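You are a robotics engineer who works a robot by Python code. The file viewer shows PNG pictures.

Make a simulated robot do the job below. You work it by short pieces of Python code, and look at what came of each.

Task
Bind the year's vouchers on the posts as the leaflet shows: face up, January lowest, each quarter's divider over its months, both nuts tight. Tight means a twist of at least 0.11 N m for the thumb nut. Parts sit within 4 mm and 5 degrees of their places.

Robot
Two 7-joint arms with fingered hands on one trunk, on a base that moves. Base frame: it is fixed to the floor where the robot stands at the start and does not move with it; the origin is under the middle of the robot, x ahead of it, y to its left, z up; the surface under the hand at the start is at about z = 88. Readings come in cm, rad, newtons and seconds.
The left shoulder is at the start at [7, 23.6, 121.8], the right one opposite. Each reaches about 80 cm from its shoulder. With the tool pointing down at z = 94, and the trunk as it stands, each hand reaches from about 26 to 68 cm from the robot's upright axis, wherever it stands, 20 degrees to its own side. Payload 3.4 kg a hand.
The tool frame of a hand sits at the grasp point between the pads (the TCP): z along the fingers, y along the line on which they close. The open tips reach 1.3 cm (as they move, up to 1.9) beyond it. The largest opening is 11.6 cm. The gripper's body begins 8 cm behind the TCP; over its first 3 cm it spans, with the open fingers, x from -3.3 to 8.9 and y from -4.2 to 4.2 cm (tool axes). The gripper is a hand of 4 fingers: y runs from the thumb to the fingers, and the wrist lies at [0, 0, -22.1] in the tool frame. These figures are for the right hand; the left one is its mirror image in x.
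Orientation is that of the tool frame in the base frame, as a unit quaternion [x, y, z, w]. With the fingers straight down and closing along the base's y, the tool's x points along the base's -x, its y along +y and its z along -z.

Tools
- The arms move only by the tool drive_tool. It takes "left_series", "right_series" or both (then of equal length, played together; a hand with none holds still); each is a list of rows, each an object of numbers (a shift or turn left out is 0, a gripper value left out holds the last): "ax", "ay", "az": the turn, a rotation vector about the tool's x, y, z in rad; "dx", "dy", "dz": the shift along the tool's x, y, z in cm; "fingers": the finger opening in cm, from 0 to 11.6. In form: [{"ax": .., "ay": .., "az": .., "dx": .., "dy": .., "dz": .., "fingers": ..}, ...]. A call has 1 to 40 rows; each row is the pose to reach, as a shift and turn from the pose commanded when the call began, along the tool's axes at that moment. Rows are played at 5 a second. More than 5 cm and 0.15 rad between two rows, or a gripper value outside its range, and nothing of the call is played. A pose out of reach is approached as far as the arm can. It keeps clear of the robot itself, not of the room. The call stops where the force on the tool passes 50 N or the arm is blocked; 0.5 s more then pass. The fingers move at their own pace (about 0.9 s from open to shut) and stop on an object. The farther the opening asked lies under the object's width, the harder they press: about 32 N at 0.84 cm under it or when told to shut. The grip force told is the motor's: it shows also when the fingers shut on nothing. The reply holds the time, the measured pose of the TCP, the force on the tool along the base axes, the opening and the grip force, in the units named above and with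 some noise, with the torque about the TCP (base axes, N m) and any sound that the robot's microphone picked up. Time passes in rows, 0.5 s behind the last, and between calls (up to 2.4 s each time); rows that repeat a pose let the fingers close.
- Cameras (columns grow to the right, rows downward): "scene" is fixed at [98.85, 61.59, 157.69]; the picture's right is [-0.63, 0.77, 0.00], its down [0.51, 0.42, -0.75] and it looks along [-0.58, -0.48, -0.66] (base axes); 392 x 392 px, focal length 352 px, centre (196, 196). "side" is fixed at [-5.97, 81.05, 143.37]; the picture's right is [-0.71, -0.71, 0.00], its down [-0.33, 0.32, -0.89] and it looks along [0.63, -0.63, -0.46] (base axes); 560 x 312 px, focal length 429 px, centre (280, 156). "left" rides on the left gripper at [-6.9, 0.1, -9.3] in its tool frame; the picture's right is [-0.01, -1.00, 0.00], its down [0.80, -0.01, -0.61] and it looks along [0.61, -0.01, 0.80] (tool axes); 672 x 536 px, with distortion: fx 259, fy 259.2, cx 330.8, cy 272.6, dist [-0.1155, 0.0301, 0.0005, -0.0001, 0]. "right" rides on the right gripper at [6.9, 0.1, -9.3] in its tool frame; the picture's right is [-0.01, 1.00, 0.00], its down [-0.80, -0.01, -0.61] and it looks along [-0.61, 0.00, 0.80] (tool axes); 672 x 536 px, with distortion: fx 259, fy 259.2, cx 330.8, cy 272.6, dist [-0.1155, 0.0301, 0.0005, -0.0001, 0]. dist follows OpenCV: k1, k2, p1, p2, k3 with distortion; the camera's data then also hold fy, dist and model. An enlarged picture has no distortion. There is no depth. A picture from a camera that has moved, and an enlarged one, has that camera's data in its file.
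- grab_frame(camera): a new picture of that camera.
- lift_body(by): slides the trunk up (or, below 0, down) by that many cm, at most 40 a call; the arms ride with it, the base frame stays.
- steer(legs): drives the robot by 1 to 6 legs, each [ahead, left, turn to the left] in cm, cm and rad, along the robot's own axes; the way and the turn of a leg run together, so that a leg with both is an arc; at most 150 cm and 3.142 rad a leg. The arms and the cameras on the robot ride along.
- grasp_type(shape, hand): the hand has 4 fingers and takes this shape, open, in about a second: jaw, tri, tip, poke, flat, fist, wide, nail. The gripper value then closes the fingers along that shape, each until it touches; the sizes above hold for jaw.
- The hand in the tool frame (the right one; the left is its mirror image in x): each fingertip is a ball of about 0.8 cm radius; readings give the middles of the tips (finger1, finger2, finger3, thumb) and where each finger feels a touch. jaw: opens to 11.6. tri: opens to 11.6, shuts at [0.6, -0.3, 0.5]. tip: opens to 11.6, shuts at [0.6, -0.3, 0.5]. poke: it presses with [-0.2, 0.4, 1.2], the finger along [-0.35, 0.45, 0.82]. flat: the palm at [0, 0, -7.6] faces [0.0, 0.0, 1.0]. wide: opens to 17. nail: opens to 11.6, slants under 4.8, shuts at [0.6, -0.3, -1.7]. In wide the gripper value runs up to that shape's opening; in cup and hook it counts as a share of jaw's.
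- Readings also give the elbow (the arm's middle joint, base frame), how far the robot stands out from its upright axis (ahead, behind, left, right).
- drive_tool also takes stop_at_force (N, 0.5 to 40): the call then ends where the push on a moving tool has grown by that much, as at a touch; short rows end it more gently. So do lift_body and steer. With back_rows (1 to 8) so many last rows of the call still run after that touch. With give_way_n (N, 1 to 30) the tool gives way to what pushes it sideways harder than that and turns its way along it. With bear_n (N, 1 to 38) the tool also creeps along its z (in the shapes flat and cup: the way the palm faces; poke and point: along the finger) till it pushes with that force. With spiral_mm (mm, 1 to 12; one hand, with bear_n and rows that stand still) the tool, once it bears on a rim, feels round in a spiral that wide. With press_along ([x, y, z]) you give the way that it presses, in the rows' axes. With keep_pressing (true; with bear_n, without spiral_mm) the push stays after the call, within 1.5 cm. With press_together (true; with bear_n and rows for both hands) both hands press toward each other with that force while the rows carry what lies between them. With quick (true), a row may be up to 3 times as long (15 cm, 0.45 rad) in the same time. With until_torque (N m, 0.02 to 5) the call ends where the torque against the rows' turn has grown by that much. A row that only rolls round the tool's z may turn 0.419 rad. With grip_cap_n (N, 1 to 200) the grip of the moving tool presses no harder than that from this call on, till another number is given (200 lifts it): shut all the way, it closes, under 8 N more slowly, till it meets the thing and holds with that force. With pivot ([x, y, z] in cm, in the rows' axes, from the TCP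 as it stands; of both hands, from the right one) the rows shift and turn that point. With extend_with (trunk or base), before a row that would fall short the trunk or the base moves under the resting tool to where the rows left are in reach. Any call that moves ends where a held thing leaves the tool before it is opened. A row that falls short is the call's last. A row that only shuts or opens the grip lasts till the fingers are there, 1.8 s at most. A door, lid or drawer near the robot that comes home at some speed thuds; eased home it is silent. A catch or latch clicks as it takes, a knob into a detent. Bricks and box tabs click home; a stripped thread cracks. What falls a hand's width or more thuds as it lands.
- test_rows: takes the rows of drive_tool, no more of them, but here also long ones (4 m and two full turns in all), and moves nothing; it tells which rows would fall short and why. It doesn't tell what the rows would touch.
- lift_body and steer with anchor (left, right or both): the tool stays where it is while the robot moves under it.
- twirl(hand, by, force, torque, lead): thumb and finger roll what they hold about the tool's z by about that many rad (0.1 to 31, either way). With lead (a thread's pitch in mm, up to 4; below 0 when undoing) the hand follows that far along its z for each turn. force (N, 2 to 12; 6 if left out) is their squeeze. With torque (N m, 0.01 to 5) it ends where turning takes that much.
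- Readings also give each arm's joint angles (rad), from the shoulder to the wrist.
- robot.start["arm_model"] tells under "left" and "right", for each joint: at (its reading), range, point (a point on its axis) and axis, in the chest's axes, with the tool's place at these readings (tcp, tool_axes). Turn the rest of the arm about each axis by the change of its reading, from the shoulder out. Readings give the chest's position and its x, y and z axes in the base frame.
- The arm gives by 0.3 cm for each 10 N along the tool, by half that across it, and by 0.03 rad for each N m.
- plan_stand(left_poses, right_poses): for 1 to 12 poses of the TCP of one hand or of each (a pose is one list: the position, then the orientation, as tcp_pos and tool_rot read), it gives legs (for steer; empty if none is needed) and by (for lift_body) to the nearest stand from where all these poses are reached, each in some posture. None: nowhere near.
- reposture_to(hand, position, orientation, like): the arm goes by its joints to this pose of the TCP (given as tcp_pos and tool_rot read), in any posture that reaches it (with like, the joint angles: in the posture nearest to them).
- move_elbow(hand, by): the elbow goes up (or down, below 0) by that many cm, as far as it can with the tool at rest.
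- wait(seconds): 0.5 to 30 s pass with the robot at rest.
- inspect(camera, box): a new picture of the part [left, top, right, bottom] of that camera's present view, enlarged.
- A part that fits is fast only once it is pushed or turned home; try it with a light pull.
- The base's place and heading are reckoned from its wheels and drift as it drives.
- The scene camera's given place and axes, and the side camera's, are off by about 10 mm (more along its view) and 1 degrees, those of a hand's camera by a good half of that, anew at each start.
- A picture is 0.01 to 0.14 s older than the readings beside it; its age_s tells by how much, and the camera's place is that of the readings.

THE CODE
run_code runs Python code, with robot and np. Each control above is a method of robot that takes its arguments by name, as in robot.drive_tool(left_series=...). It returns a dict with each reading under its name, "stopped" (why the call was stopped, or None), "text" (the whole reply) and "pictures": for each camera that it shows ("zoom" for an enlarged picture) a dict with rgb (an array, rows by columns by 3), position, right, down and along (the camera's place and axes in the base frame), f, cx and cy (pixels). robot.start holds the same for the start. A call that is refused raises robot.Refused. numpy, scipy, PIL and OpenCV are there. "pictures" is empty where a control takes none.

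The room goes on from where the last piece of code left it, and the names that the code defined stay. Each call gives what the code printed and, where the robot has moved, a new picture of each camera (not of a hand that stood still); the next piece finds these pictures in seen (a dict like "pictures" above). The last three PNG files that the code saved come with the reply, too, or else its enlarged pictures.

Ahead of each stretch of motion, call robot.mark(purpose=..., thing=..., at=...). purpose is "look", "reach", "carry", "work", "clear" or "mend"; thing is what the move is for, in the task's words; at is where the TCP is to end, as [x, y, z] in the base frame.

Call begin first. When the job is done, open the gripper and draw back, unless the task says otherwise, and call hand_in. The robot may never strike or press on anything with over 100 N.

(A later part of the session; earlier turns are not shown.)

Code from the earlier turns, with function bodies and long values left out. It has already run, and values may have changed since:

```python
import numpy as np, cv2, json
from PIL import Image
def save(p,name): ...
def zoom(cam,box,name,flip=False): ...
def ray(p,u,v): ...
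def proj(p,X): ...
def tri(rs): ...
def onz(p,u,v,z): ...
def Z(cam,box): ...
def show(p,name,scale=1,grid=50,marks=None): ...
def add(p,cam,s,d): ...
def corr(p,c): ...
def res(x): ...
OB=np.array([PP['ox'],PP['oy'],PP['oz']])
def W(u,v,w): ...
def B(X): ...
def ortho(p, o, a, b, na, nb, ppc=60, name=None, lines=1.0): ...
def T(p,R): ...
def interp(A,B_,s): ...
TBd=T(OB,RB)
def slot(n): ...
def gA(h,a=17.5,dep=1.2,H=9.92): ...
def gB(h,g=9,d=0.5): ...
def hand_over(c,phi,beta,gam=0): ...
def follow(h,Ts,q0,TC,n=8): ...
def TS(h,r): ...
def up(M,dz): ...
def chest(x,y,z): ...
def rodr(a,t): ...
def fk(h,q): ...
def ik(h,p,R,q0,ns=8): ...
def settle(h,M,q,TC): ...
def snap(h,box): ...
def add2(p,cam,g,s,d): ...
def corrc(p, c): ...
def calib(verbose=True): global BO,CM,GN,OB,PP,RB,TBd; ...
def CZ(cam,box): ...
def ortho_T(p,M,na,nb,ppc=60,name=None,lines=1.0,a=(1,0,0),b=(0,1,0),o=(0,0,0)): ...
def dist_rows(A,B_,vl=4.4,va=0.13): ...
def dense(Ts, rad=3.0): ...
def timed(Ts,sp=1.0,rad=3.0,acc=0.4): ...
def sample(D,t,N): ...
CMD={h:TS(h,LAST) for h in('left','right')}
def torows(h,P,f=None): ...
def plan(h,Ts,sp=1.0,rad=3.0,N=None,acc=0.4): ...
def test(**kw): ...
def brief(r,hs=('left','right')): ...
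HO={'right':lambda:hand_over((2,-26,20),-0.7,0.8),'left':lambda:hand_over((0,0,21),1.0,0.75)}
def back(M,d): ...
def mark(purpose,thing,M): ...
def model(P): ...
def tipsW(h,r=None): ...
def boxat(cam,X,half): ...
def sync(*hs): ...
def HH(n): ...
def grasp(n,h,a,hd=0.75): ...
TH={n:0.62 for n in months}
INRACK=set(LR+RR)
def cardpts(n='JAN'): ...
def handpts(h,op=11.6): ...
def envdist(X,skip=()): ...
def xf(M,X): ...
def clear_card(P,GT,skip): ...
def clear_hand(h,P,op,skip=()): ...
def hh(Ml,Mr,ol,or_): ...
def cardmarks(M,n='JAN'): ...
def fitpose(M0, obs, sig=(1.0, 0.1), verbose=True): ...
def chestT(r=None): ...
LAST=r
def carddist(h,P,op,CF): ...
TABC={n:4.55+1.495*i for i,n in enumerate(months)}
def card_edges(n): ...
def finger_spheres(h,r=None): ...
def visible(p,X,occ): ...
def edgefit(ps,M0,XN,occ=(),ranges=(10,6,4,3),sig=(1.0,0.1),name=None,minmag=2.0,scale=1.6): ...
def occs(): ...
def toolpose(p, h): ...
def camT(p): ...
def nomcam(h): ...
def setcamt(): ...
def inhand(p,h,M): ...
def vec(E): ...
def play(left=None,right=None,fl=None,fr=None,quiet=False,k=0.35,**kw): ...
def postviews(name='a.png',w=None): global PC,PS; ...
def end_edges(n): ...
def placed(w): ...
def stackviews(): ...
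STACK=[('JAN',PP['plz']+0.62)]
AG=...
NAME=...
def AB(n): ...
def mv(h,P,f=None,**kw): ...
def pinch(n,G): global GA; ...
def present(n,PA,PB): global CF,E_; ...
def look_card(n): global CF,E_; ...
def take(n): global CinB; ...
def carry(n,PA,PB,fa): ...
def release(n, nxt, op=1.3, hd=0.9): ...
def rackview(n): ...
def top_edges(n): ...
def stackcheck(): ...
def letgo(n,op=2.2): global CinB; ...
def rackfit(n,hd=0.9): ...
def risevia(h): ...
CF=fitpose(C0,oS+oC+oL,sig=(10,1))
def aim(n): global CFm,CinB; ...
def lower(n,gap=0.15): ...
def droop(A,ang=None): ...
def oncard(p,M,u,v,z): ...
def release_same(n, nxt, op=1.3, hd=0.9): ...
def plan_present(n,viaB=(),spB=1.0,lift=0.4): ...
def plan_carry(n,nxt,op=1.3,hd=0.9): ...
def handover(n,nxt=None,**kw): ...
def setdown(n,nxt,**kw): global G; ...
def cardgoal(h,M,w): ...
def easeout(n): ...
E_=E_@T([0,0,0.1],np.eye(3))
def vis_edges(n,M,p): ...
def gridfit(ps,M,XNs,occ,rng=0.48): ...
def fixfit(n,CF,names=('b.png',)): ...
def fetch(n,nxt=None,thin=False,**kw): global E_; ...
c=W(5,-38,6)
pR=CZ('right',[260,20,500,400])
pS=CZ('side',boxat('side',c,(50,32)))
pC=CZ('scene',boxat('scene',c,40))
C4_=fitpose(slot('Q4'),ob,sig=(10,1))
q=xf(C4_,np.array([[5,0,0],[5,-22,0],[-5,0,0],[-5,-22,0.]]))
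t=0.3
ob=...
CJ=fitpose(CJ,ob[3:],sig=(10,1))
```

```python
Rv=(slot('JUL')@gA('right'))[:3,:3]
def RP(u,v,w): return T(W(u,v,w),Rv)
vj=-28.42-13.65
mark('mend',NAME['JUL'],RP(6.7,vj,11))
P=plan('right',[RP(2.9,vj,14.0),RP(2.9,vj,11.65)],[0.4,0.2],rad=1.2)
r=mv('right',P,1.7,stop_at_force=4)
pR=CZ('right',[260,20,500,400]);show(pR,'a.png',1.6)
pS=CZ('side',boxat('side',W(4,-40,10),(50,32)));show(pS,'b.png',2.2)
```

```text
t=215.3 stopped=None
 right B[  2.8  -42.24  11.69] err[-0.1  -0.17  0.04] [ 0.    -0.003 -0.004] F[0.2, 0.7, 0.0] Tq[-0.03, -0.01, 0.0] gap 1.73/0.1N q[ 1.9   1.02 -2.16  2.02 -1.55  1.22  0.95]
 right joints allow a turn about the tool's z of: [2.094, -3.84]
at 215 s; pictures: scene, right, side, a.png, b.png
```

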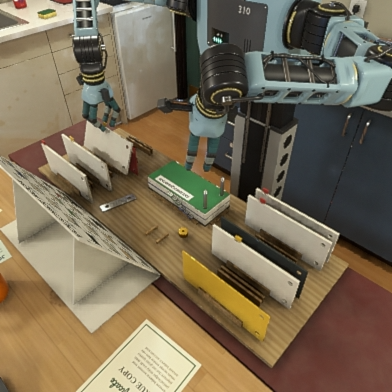

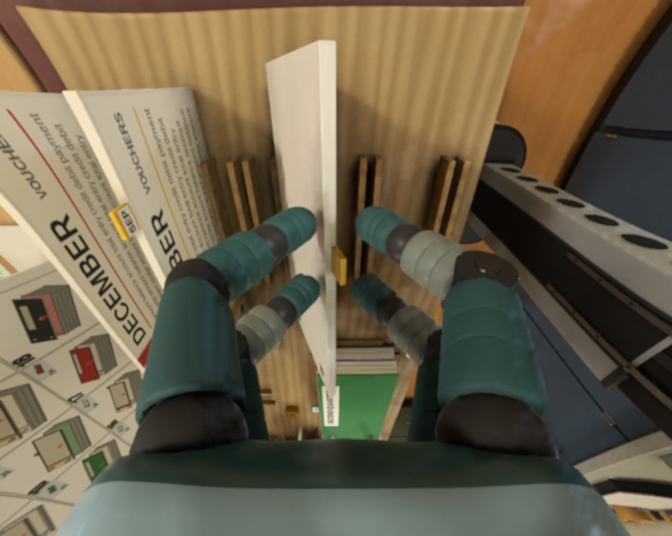

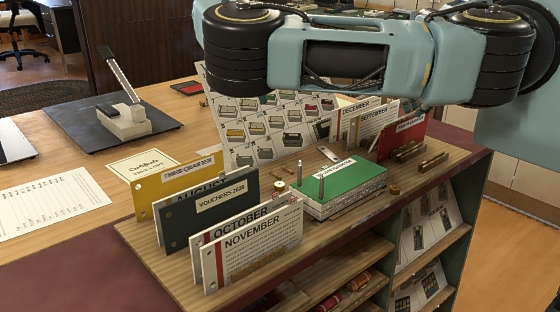

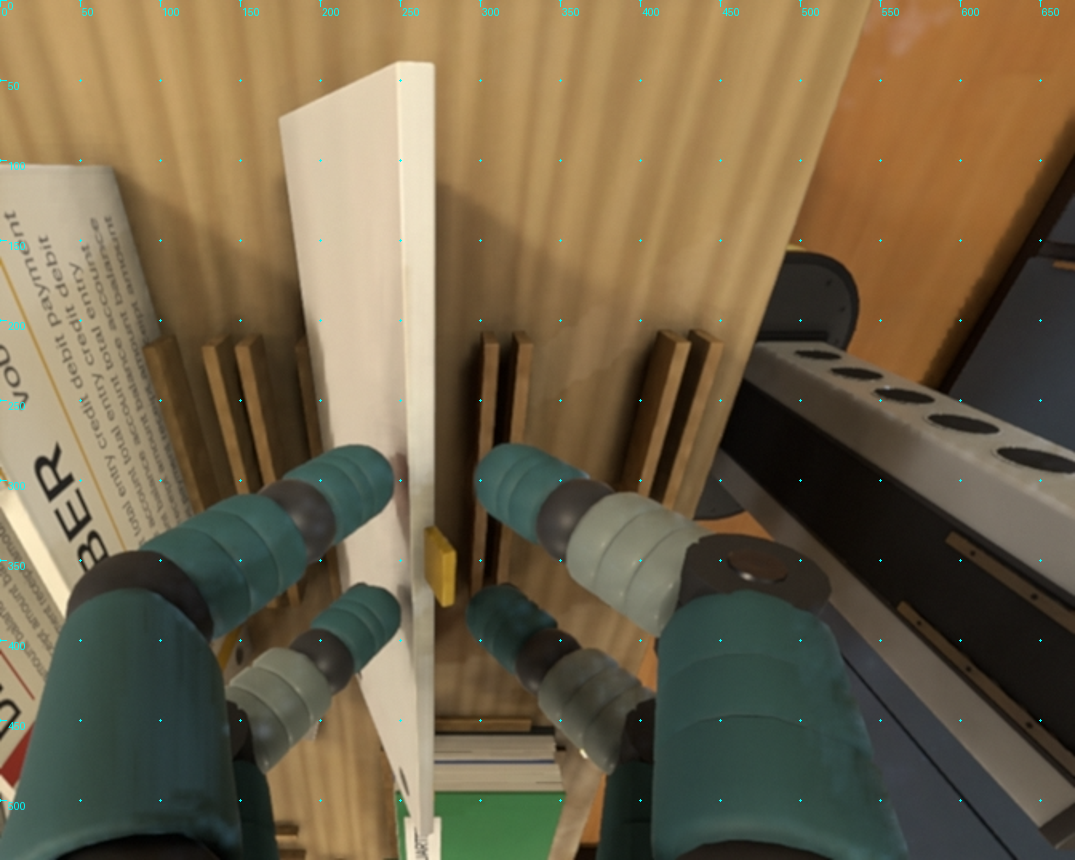

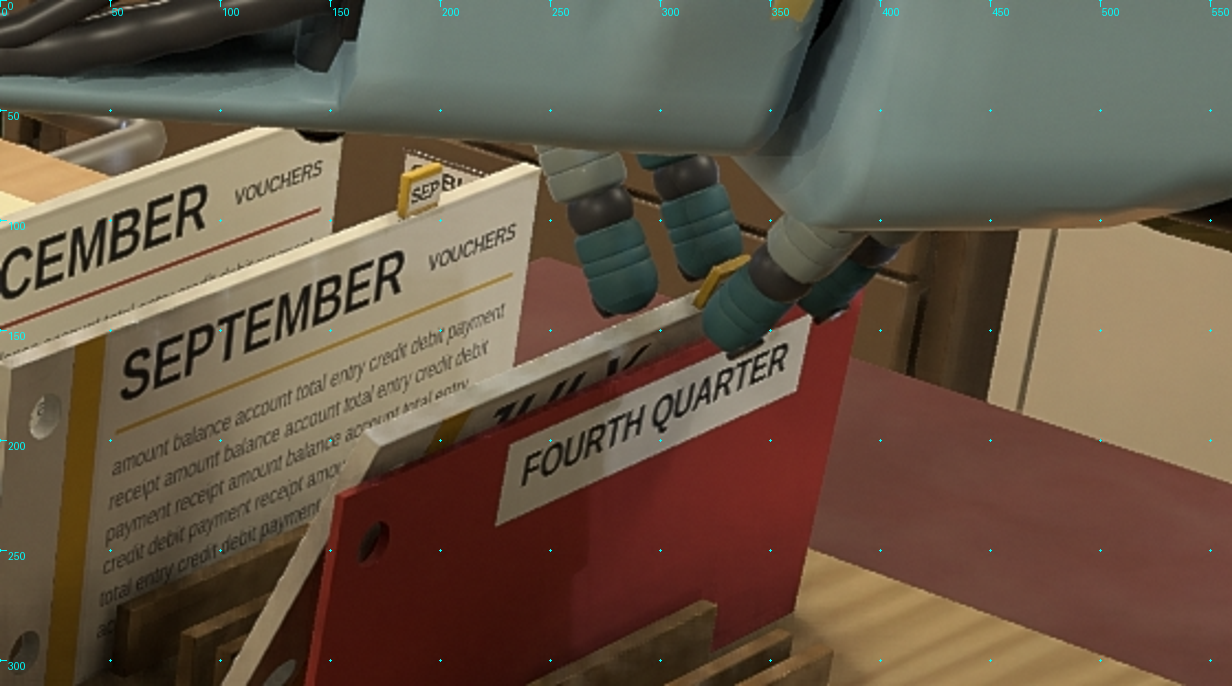

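```python
P=plan('right',[RP(5.7,vj,11.65),RP(6.75,vj,11.2),RP(6.75,vj,10.7)],0.09,rad=0.4)
print(len(P))
r=mv('right',P,stop_at_force=4)
pR=CZ('right',[260,0,500,420]);show(pR,'a.png',1.6)
pS=CZ('side',boxat('side',W(5,-38,6),(50,32)));show(pS,'b.png',2.2)
pC=CZ('scene',boxat('scene',W(5,-38,6),40));show(pC,'c.png',2.6)
```

```text
12
t=218.2 stopped=None
 right B[  6.67 -42.2   10.77] err[-0.08 -0.13  0.07] [ 0.001 -0.001  0.005] F[-0.4, -0.2, 0.2] Tq[-0.03, 0.01, -0.03] gap 1.69/0.1N q[ 1.83  0.91 -2.12  1.83 -1.5   1.2   0.86]
 right joints allow a turn about the tool's z of: [2.094, -3.84]
at 218 s; pictures: scene, right, side, a.png, b.png, c.png
```

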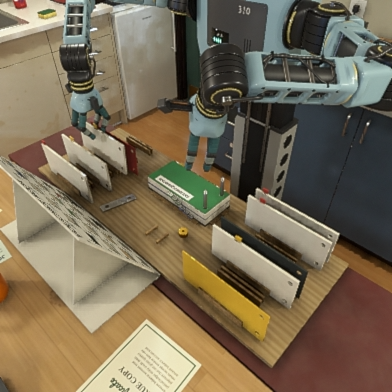

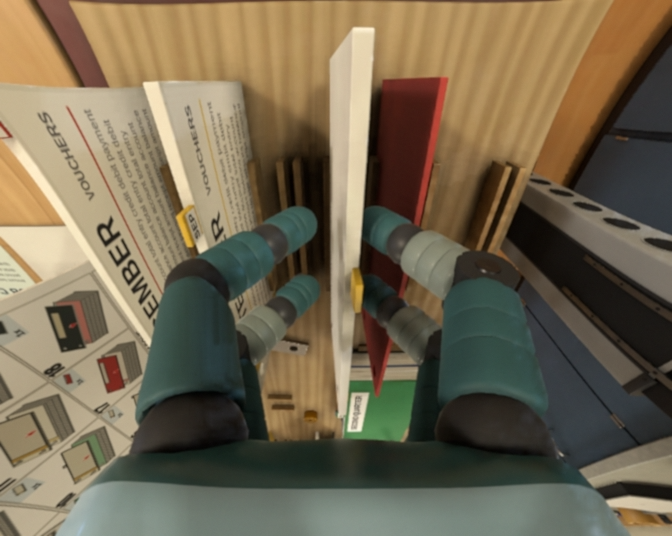

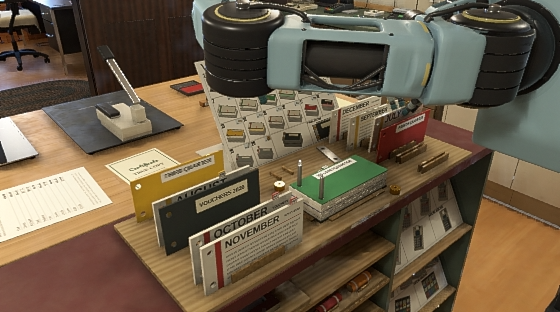

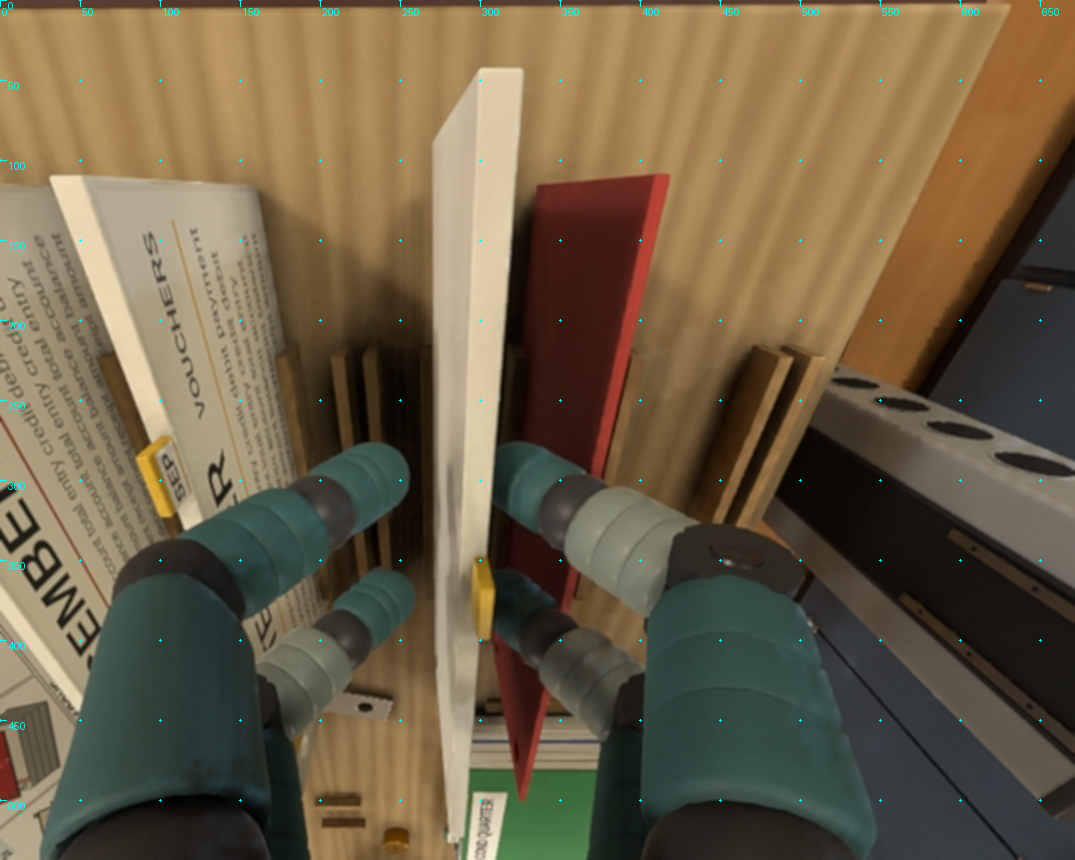

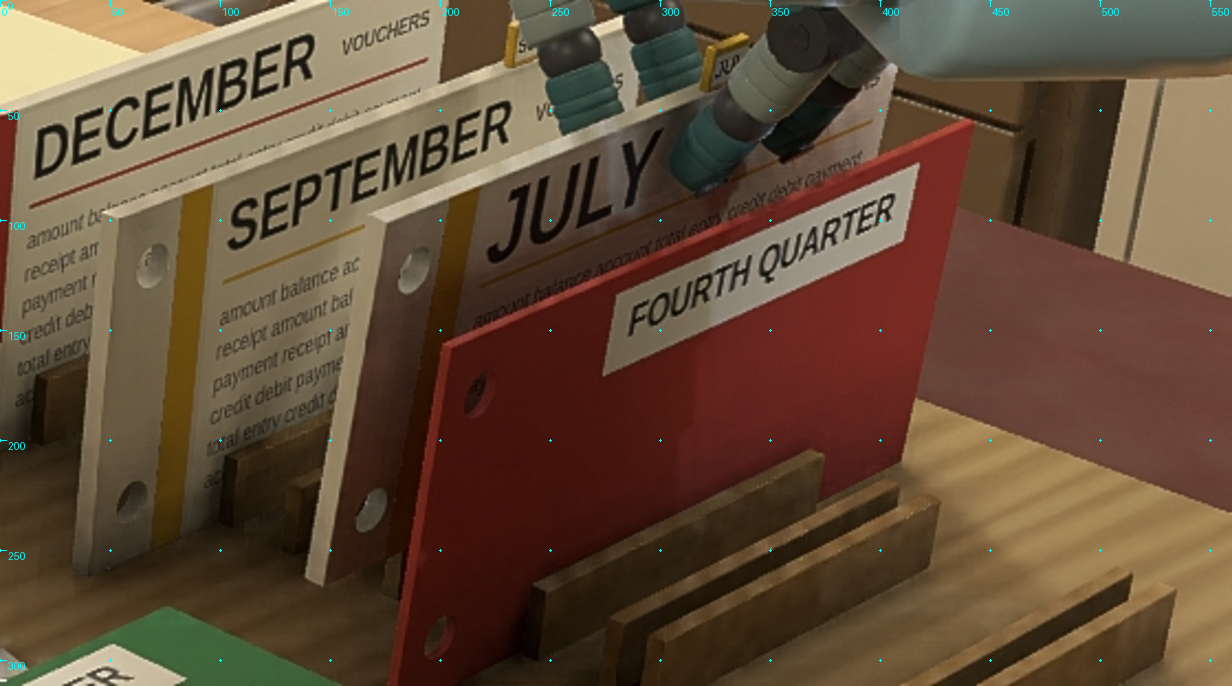

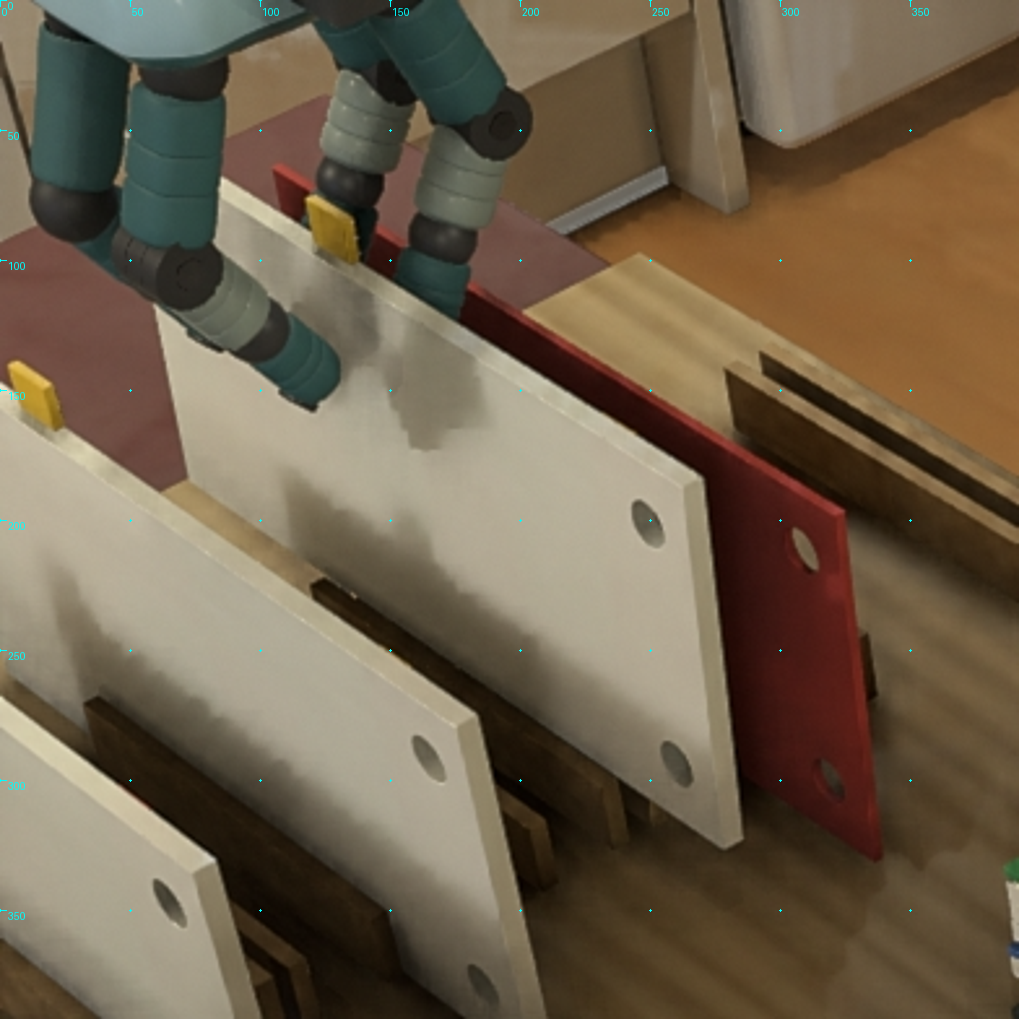

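```python
P=plan('right',[RP(6.25,vj,10.15)],0.1)
r=mv('right',P,1.0,grip_cap_n=200,quiet=True)
r=mv('right',[CMD['right']]*3,0);print(r['right_fingertips'])
pR=CZ('right',[260,0,500,420]);show(pR,'a.png',1.6)
pS=CZ('side',boxat('side',W(5,-38,6),(50,32)));show(pS,'b.png',2.2)
pC=CZ('scene',boxat('scene',W(5,-38,6),40));show(pC,'c.png',2.6)
```

```text
t=219.9 stopped=None
 right B[  6.33 -42.12  10.27] err[ 0.06 -0.03  0.07] [ 0.002 -0.002  0.003] F[0.4, 0.0, 3.7] Tq[0.09, -0.05, -0.02] gap 1.24/31.5N q[ 1.82  0.92 -2.13  1.85 -1.52  1.18  0.87]
 right_touch: [[1.78, 0.24, 0.06], [-1.95, 0.24, 0.12], [-1.9, -0.35, 0.27], [1.86, -0.47, 0.22]] / right joints allow a turn about the tool's z of: [2.094, -3.84]
[[1.93, 0.75, 0.19], [-1.88, 0.79, 0.15], [-1.86, -0.71, 0.21], [1.85, -0.84, 0.25]]
at 220 s; pictures: scene, right, side, a.png, b.png, c.png
```

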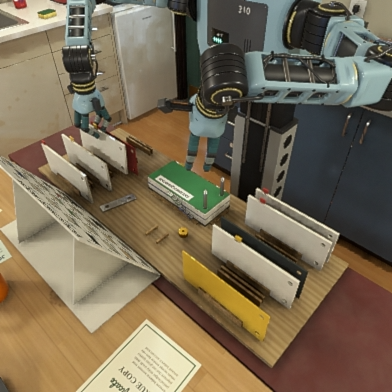

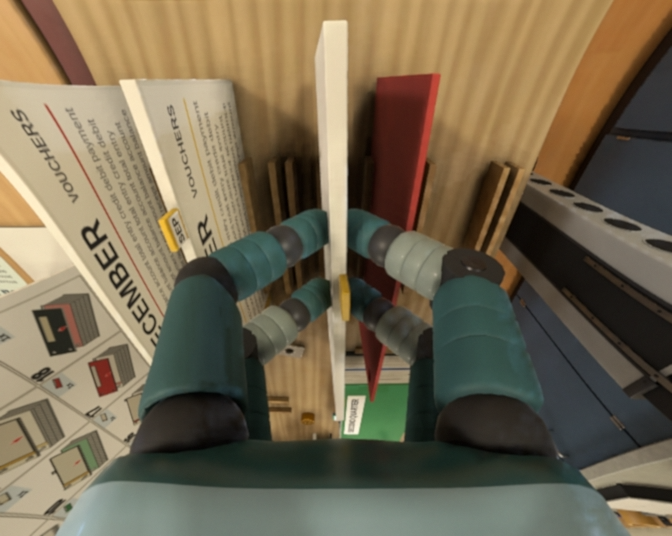

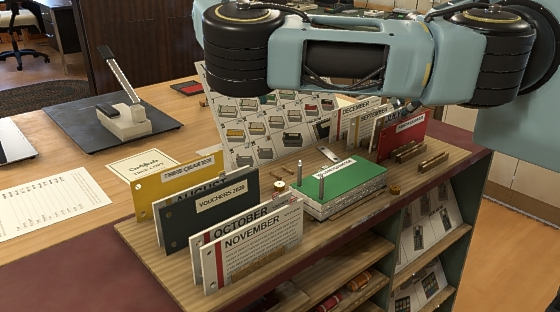

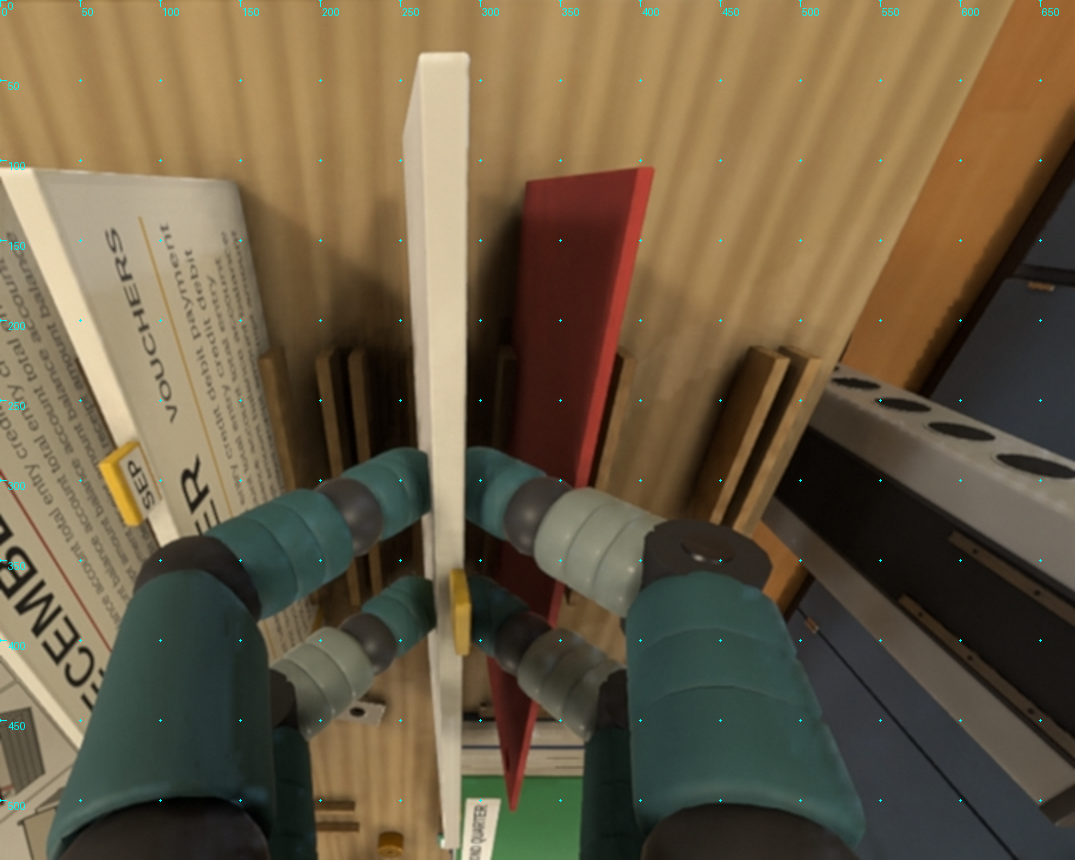

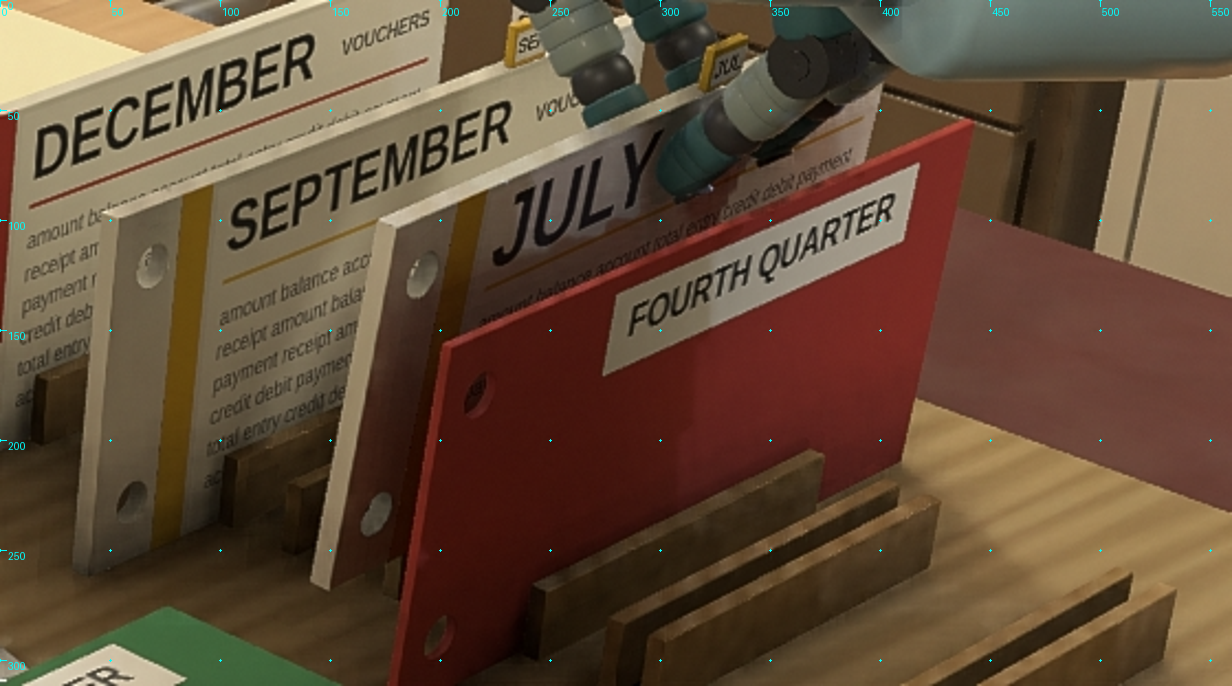

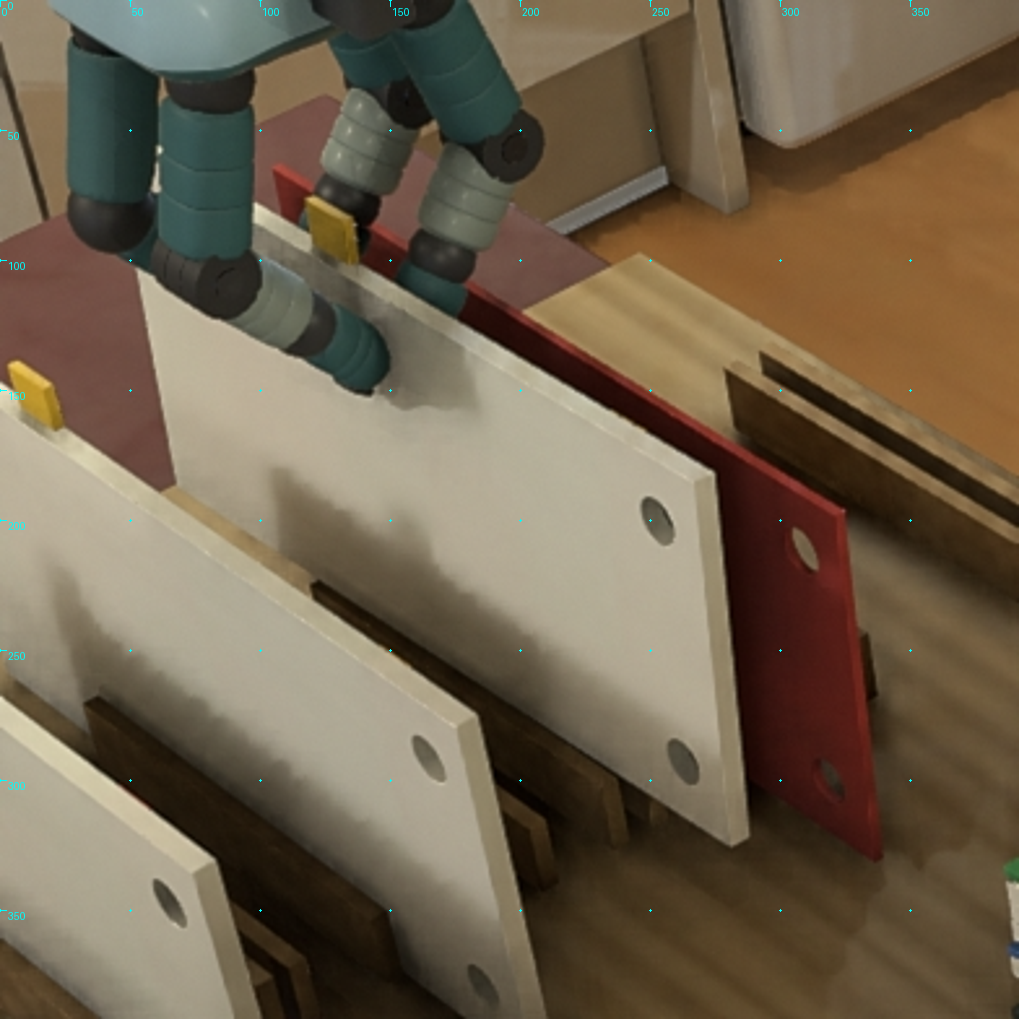

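```python
import inspect as _i
for c in ['scene','side','right']:
    p=robot.grab_frame(camera=c)['pictures'][c];Image.fromarray(p['rgb']).resize((p['rgb'].shape[1]*2,p['rgb'].shape[0]*2) if c!='right' else (672,536)).save(c+'.png')
print(AG,STACK,INRACK,TH,TABC)
for k in ['SL','SLOT','RACK','PP']:
    if k in globals(): print(k,globals()[k])
for h in CMD: print(h,vec(np.linalg.inv(TBd)@CMD[h]))
```

```text
{'JAN': (16.7, 9), 'FEB': (18.0, 10.2), 'MAR': (18.8, 11.6), 'Q1': (16.6, 9), 'APR': (15.8, np.float64(9.187506209931747)), 'MAY': (15.0, 6.5), 'JUN': (14.7, 7.9), 'Q2': (14.4, 7.7), 'JUL': (14.4, 7.7), 'AUG': (14.4, 7.7), 'SEP': (14.4, 7.7), 'Q3': (14.4, 7.7), 'OCT': (14.4, 7.7), 'NOV': (14.4, 7.7), 'DEC': (14.4, 7.7), 'Q4': (14.4, 7.7), 'COV': (14.4, 7.7)} [('JAN', np.float64(1.0927450336340356)), ('FEB', np.float64(1.7127450336340355)), ('MAR', np.float64(2.3327450336340356)), ('Q1', np.float64(2.6327450336340354)), ('APR', np.float64(3.2527450336340356)), ('MAY', 3.83), ('JUN', 4.4), ('Q2', 4.7)] {'AUG', 'NOV', 'Q4', 'SEP', 'COV', 'DEC', 'JUL', 'Q3', 'OCT'} {'JAN': 0.6, 'FEB': 0.6, 'MAR': 0.6, 'APR': 0.6, 'MAY': 0.6, 'JUN': 0.6, 'JUL': 0.6, 'AUG': 0.6, 'SEP': 0.6, 'OCT': 0.6, 'NOV': 0.6, 'DEC': 0.6, 'Q1': 0.3, 'Q2': 0.3, 'Q3': 0.3, 'Q4': 0.3, 'COV': 0.45} {'JAN': 4.55, 'FEB': 6.045, 'MAR': 7.54, 'APR': 9.035, 'MAY': 10.530000000000001, 'JUN': 12.025, 'JUL': 13.52, 'AUG': 15.015, 'SEP': 16.51, 'OCT': 18.005000000000003, 'NOV': 19.5, 'DEC': 20.995}
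PP {'ox': np.float64(45.18921499493746), 'oy': np.float64(22.337024896707078), 'oz': np.float64(89.49204409163492), 'psi': np.float64(-0.06550638200708599), 'ph': np.float64(10.825088564381566), 'ps': np.float64(6.593591894928121), 'plw': np.float64(10.304603283457958), 'plL': np.float64(22.35792009864318), 'ple': np.float64(1.6971553282922294), 'plz': np.float64(0.47274503363403564), 'cL': np.float64(21.92635373104899), 'cH': np.float64(9.967264935047952), 'vL': np.float64(30.444407205918804), 'vR': np.float64(-27.522807145761682), 'cLc': np.float64(22.283718784928634), 'cHc': np.float64(10.331283814426163), 'vC': np.float64(30.635672743315897), 'nNu': np.float64(-7.875362496482642), 'nNv': np.float64(-20.127048329757546), 'nFu': np.float64(10.785460589326979), 'nFv': np.float64(-0.7328380667727152), 'nz': np.float64(1.3577253330758488), 'bNu': np.float64(11.8901360164531), 'bNv': np.float64(-21.226186429919263), 'bFu': np.float64(18.213234672886625), 'bFv': np.float64(-23.06539221868927), 'bz': np.float64(0.47000119480380764), 'uNOV': np.float64(-6.504832807852078), 'uOCT': np.float64(-3.2002417289151737), 'uFEB': np.float64(0.0831550755099635), 'uQ2': np.float64(3.392423688555582), 'uCOV': np.float64(6.687360652549042), 'uAUG': np.float64(10.008674823379781), 'uMAY': np.float64(13.304037913162897), 'uAPR': np.float64(16.623710407609483), 'uQ3': np.float64(19.878457267489793), 'uMAR': np.float64(-6.49250700070417), 'uJUN': np.float64(0.10804633610189793), 'uQ4': np.float64(3.4062403575208084), 'uJUL': np.float64(6.696320827424387), 'uJAN': np.float64(9.997957228576407), 'uSEP': np.float64(13.293678463035304), 'uQ1': np.float64(16.584090203520457), 'uDEC': np.float64(19.88955012771346)}
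left [ 6.24   0.673 27.988 -1.15  -2.698  0.904]
right [  6.295 -42.103  10.225  -2.223   2.217   0.   ]
at 220 s; pictures: scene.png, side.png, right.png
```

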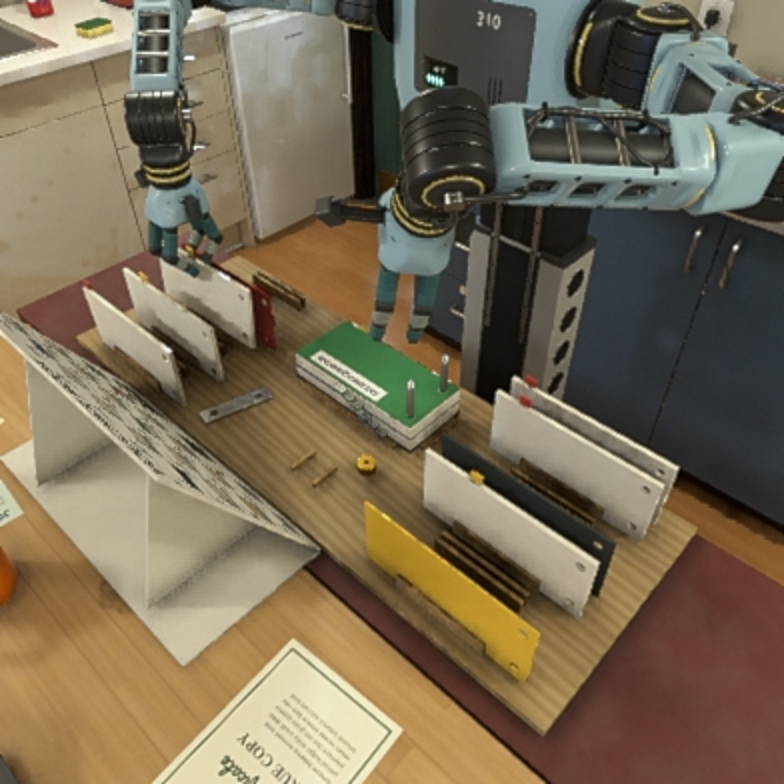

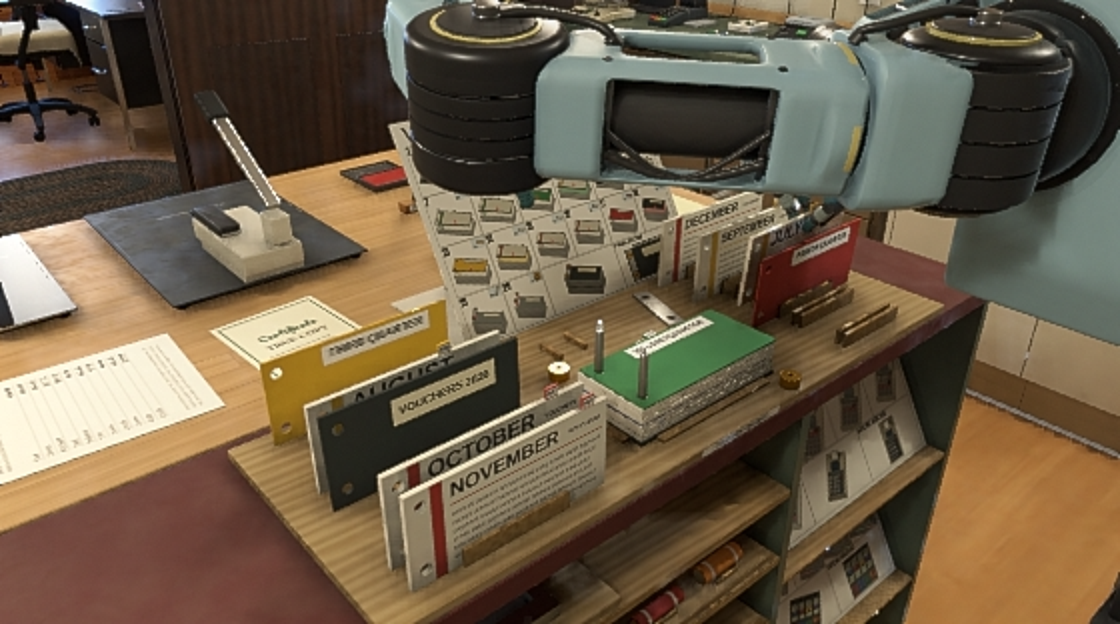

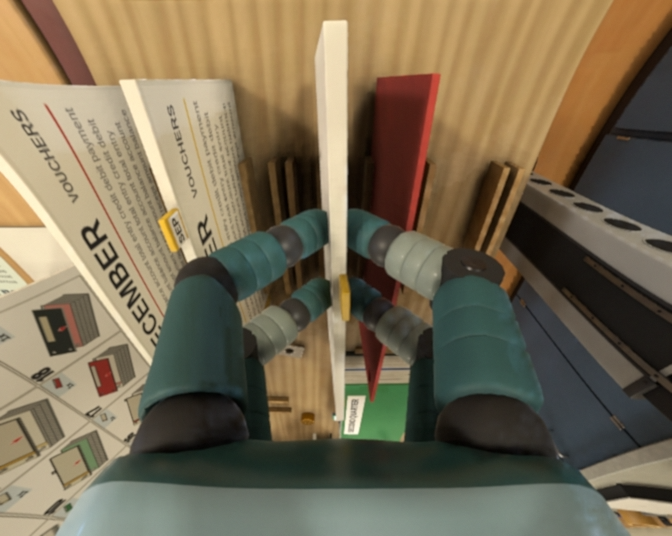

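```python
print(LAST['text'])
print(vec(np.linalg.inv(TBd)@HO['right']()),vec(np.linalg.inv(TBd)@HO['left']()))
```

```text
t: 219.9
left_tcp_pos: [51.14, 22.53, 117.63]
left_tool_rot: [0.403, 0.866, -0.293, -0.045]
left_ft_force: [-0.5, -0.1, 0.2]
left_mean force: [-0.06, -0.03, 0.14]
left_wrist_torque: [0.0, 0.02, 0.0]
left_finger_gap: 11.56
left_finger_force: 0.0
left_shape: jaw
left_fingertips: [[-1.9, 6.56, 0.49], [1.89, 6.56, 0.47], [1.8, -6.6, 0.46], [-1.88, -6.57, 0.32]]
left_joint angles: [1.611, 0.949, -1.447, 1.546, 2.192, -1.656, 1.442]
left_elbow: [32.81, 49.23, 131.08]
right_tcp_pos: [48.75, -20.11, 99.76]
right_tool_rot: [-0.685, 0.728, 0.0, 0.002]
right_ft_force: [0.4, 0.0, 3.7]
right_mean force: [0.03, -0.66, 3.47]
right_wrist_torque: [0.09, -0.05, -0.02]
right_finger_gap: 1.24
right_finger_force: 31.5
right_shape: jaw
right_fingertips: [[1.93, 0.75, 0.19], [-1.88, 0.79, 0.15], [-1.86, -0.71, 0.21], [1.85, -0.84, 0.25]]
right_touch: [[1.78, 0.24, 0.06], [-1.95, 0.24, 0.12], [-1.9, -0.35, 0.27], [1.86, -0.47, 0.22]]
right_joint angles: [1.824, 0.918, -2.129, 1.85, -1.518, 1.183, 0.871]
right_elbow: [26.72, -38.47, 133.19]
right joints allow a turn about the tool's z of: [2.094, -3.84]
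trunk travel left (down, up): [-80.6, 13.4]
robot x, y, heading: [4.64, 6.86, -0.069]
stands out: [57.6, 26.3, 50.9, 51.4]
chest position: [4.8, 6.8, 130.01]
chest axes: [[0.9977, -0.0677, -0.0026], [0.0677, 0.9977, -0.0001], [0.0026, -0.0001, 1.0]]
[ 10.522 -18.163  20.     -0.27   -0.738  -0.664] [-9.172  5.889 21.     0.41  -0.75   0.941]
at 220 s; pictures: none, as the robot has not moved
```

```python
AG['JUL']=(13.65,7.0);GA=gA('right',13.65,1.55,10)
easeout('JUL')
print(LAST['text'])
```

```text
t=221.5 stopped=None
 right B[  6.14 -42.13  12.89] err[-0.15 -0.02 -0.14] [-0.     0.     0.002] F[-0.4, 0.8, -0.4] Tq[-0.02, -0.02, -0.02] gap 1.24/31.6N q[ 1.87  0.94 -2.1   1.87 -1.48  1.25  0.87]
 right_touch: [[1.79, 0.22, 0.07], [-1.93, 0.28, 0.19], [-1.82, -0.28, 0.25], [1.81, -0.43, 0.19]] / right joints allow a turn about the tool's z of: [2.094, -3.84]
t: 221.5
left_tcp_pos: [51.16, 22.52, 117.63]
left_tool_rot: [0.403, 0.866, -0.293, -0.046]
left_ft_force: [0.4, -0.6, 0.3]
left_wrist_torque: [0.0, -0.01, 0.0]
left_finger_gap: 11.56
left_finger_force: 0.0
left_shape: jaw
left_fingertips: [[-1.9, 6.56, 0.49], [1.89, 6.56, 0.47], [1.8, -6.6, 0.46], [-1.88, -6.57, 0.32]]
left_joint angles: [1.611, 0.949, -1.445, 1.546, 2.192, -1.656, 1.442]
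left_elbow: [32.81, 49.23, 131.08]
right_tcp_pos: [48.56, -20.1, 102.38]
right_tool_rot: [-0.685, 0.728, 0.0, 0.001]
right_ft_force: [-0.4, 0.8, -0.4]
right_wrist_torque: [-0.02, -0.02, -0.02]
right_finger_gap: 1.24
right_finger_force: 31.6
right_shape: jaw
right_fingertips: [[1.93, 0.75, 0.19], [-1.88, 0.79, 0.15], [-1.86, -0.71, 0.21], [1.85, -0.84, 0.25]]
right_touch: [[1.79, 0.22, 0.07], [-1.93, 0.28, 0.19], [-1.82, -0.28, 0.25], [1.81, -0.43, 0.19]]
right_joint angles: [1.871, 0.941, -2.1, 1.874, -1.485, 1.248, 0.866]
right_elbow: [25.86, -38.74, 133.96]
right joints allow a turn about the tool's z of: [2.094, -3.84]
trunk travel left (down, up): [-80.6, 13.4]
robot x, y, heading: [4.64, 6.86, -0.069]
stands out: [57.6, 26.3, 50.9, 51.7]
chest position: [4.84, 6.79, 130.01]
chest axes: [[0.9977, -0.0678, -0.0029], [0.0678, 0.9977, 0.0], [0.0029, -0.0002, 1.0]]
at 222 s; pictures: scene, right, side, c.png
```

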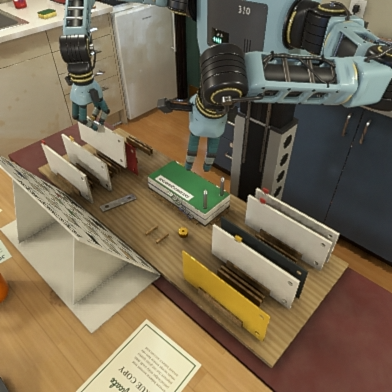

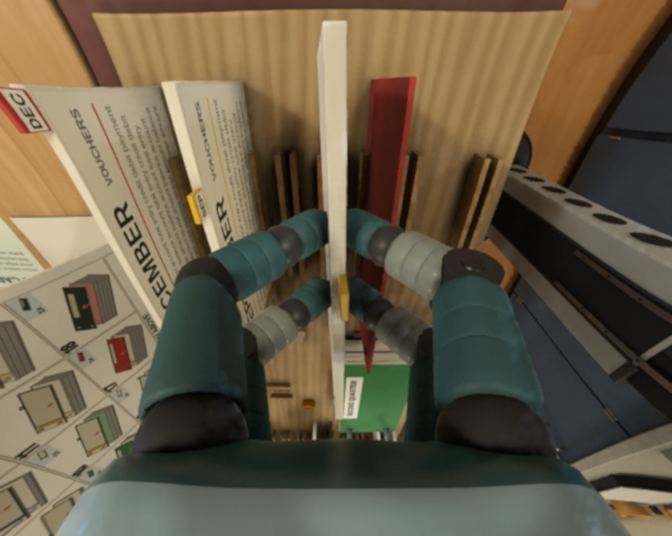

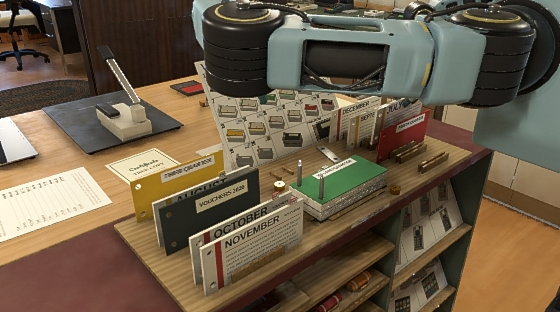

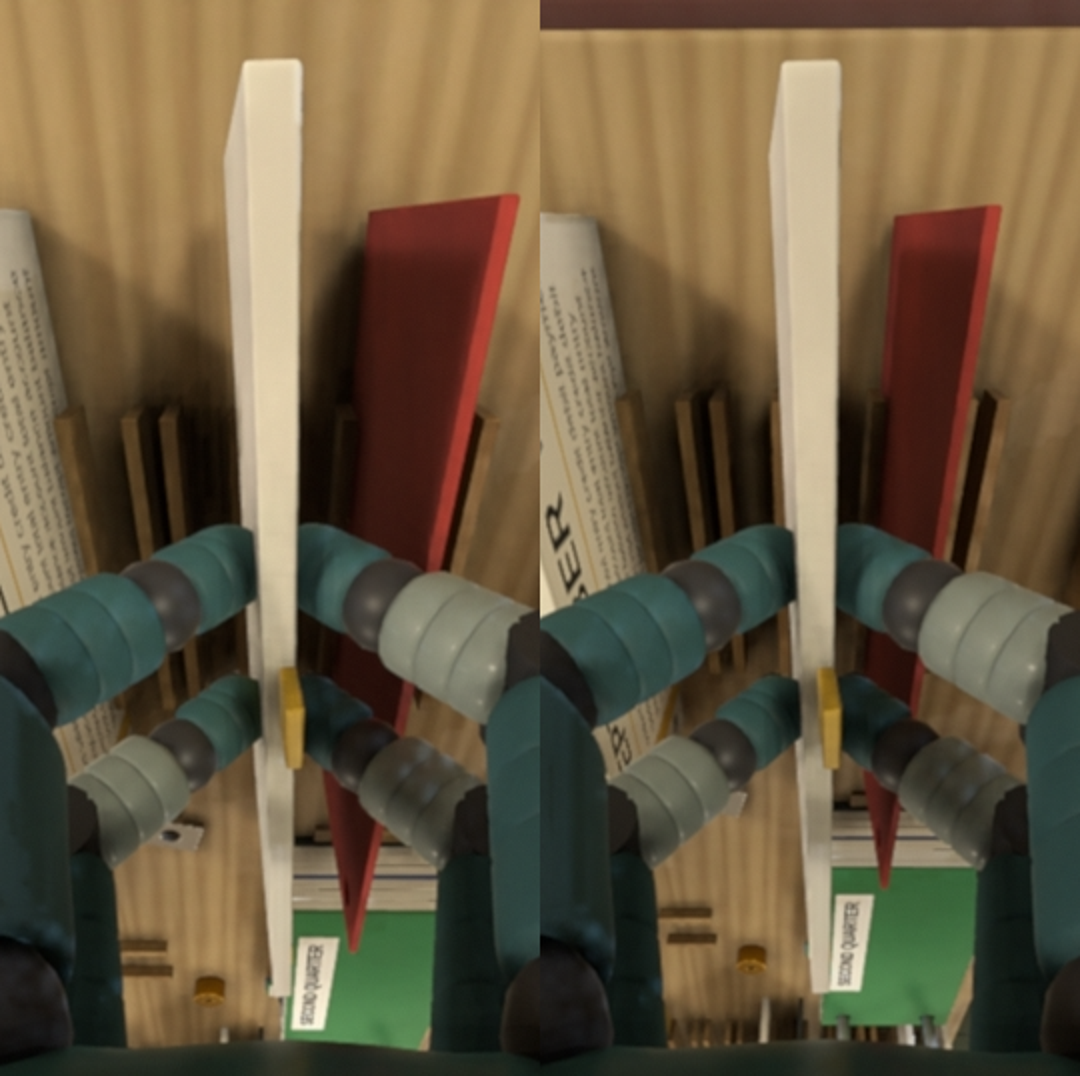

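```python
def present(n,PA,PB):
    A,Bh=AB(n);global CF,E_
    assert LAST[Bh+'_finger_gap']>11.2
    mark('carry',NAME[n],PA[-1])
    r=play(**{A:PA,Bh:PB});INRACK.discard(n)
    assert not r['stopped']
    look_card(n)

def pinch(n,G):
    A,Bh=AB(n);global GA
    r=mv(A,plan(A,[G],0.15),stop_at_force=4,grip_cap_n=200,quiet=True)
    if r['stopped']: brief(r,[A]);raise RuntimeError('stopped on the way down')
    r=mv(A,[CMD[A]]*3,0)
    GT=np.linalg.inv(slot(n))@CMD[A];print('grip in card',GT[:3,3])
    GA=gA(A,-GT[1,3],HH(n)/2-GT[0,3],HH(n))
    assert len(r[A+'_touch'])==4 and r[A+'_finger_force']>15
PA,PB=plan_present('JUL',(),spB=0.8)
for M in PA: print(B(M[:3,3]).round(1),end=' ')
present('JUL',PA,PB)
```

```text
22 card/env, B/env, B/card, hands [2.4 8.4 1.3 1. ] every row is in reach
[  6.2 -42.1  14. ] [  6.2 -42.1  16.6] [  6.2 -42.1  20.4] [  6.1 -41.2  23. ] [  5.7 -39.8  23.3] [  5.4 -38.4  23.1] [  5.1 -37.   23. ] [  4.8 -35.6  22.9] [  4.5 -34.2  22.8] [  4.2 -32.8  22.6] [  3.9 -31.4  22.5] [  3.7 -30.5  22.4] [  3.6 -30.2  22.4] [  3.6 -30.2  22.4] [  3.6 -30.2  22.4] [  3.6 -30.2  22.4] [  3.6 -30.2  22.4] [  3.6 -30.2  22.4] [  3.6 -30.2  22.4] [  3.6 -30.2  22.4] [  3.6 -30.2  22.4] [  3.6 -30.2  22.4] t=227.5 stopped=None
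 left B[  4.4  -22.31  21.67] err[-0.29  0.1  -0.01] [0.003 0.006 0.001] F[0.1, 0.1, 0.9] Tq[0.0, -0.01, -0.02] gap 11.57/0.1N q[ 1.58  0.59 -1.69  2.24  0.78 -1.08  1.18]
 right B[  3.58 -30.32  22.22] err[-0.04 -0.12 -0.19] [0.003 0.002 0.   ] F[-0.2, -0.1, -0.7] Tq[-0.02, -0.02, -0.04] gap 1.24/32.2N q[ 1.77  0.66 -1.95  1.38 -0.59  1.57  1.27]
 right_touch: [[1.85, 0.16, 0.16], [-1.87, 0.31, 0.17], [-1.83, -0.3, 0.19], [1.94, -0.37, 0.27]] / left joints allow a turn about the tool's z of: [5.934, -2.967] / right joints allow a turn about the tool's z of: [1.92, -4.538]
edgefit [-0.115  0.121  0.3    0.022 -0.015  0.012] n 248 inl 216 med 0.26
move in [ 0.12   0.008  2.371 -0.016  0.022 -0.011]
at 227 s; pictures: scene, right, left, side, a.png
```

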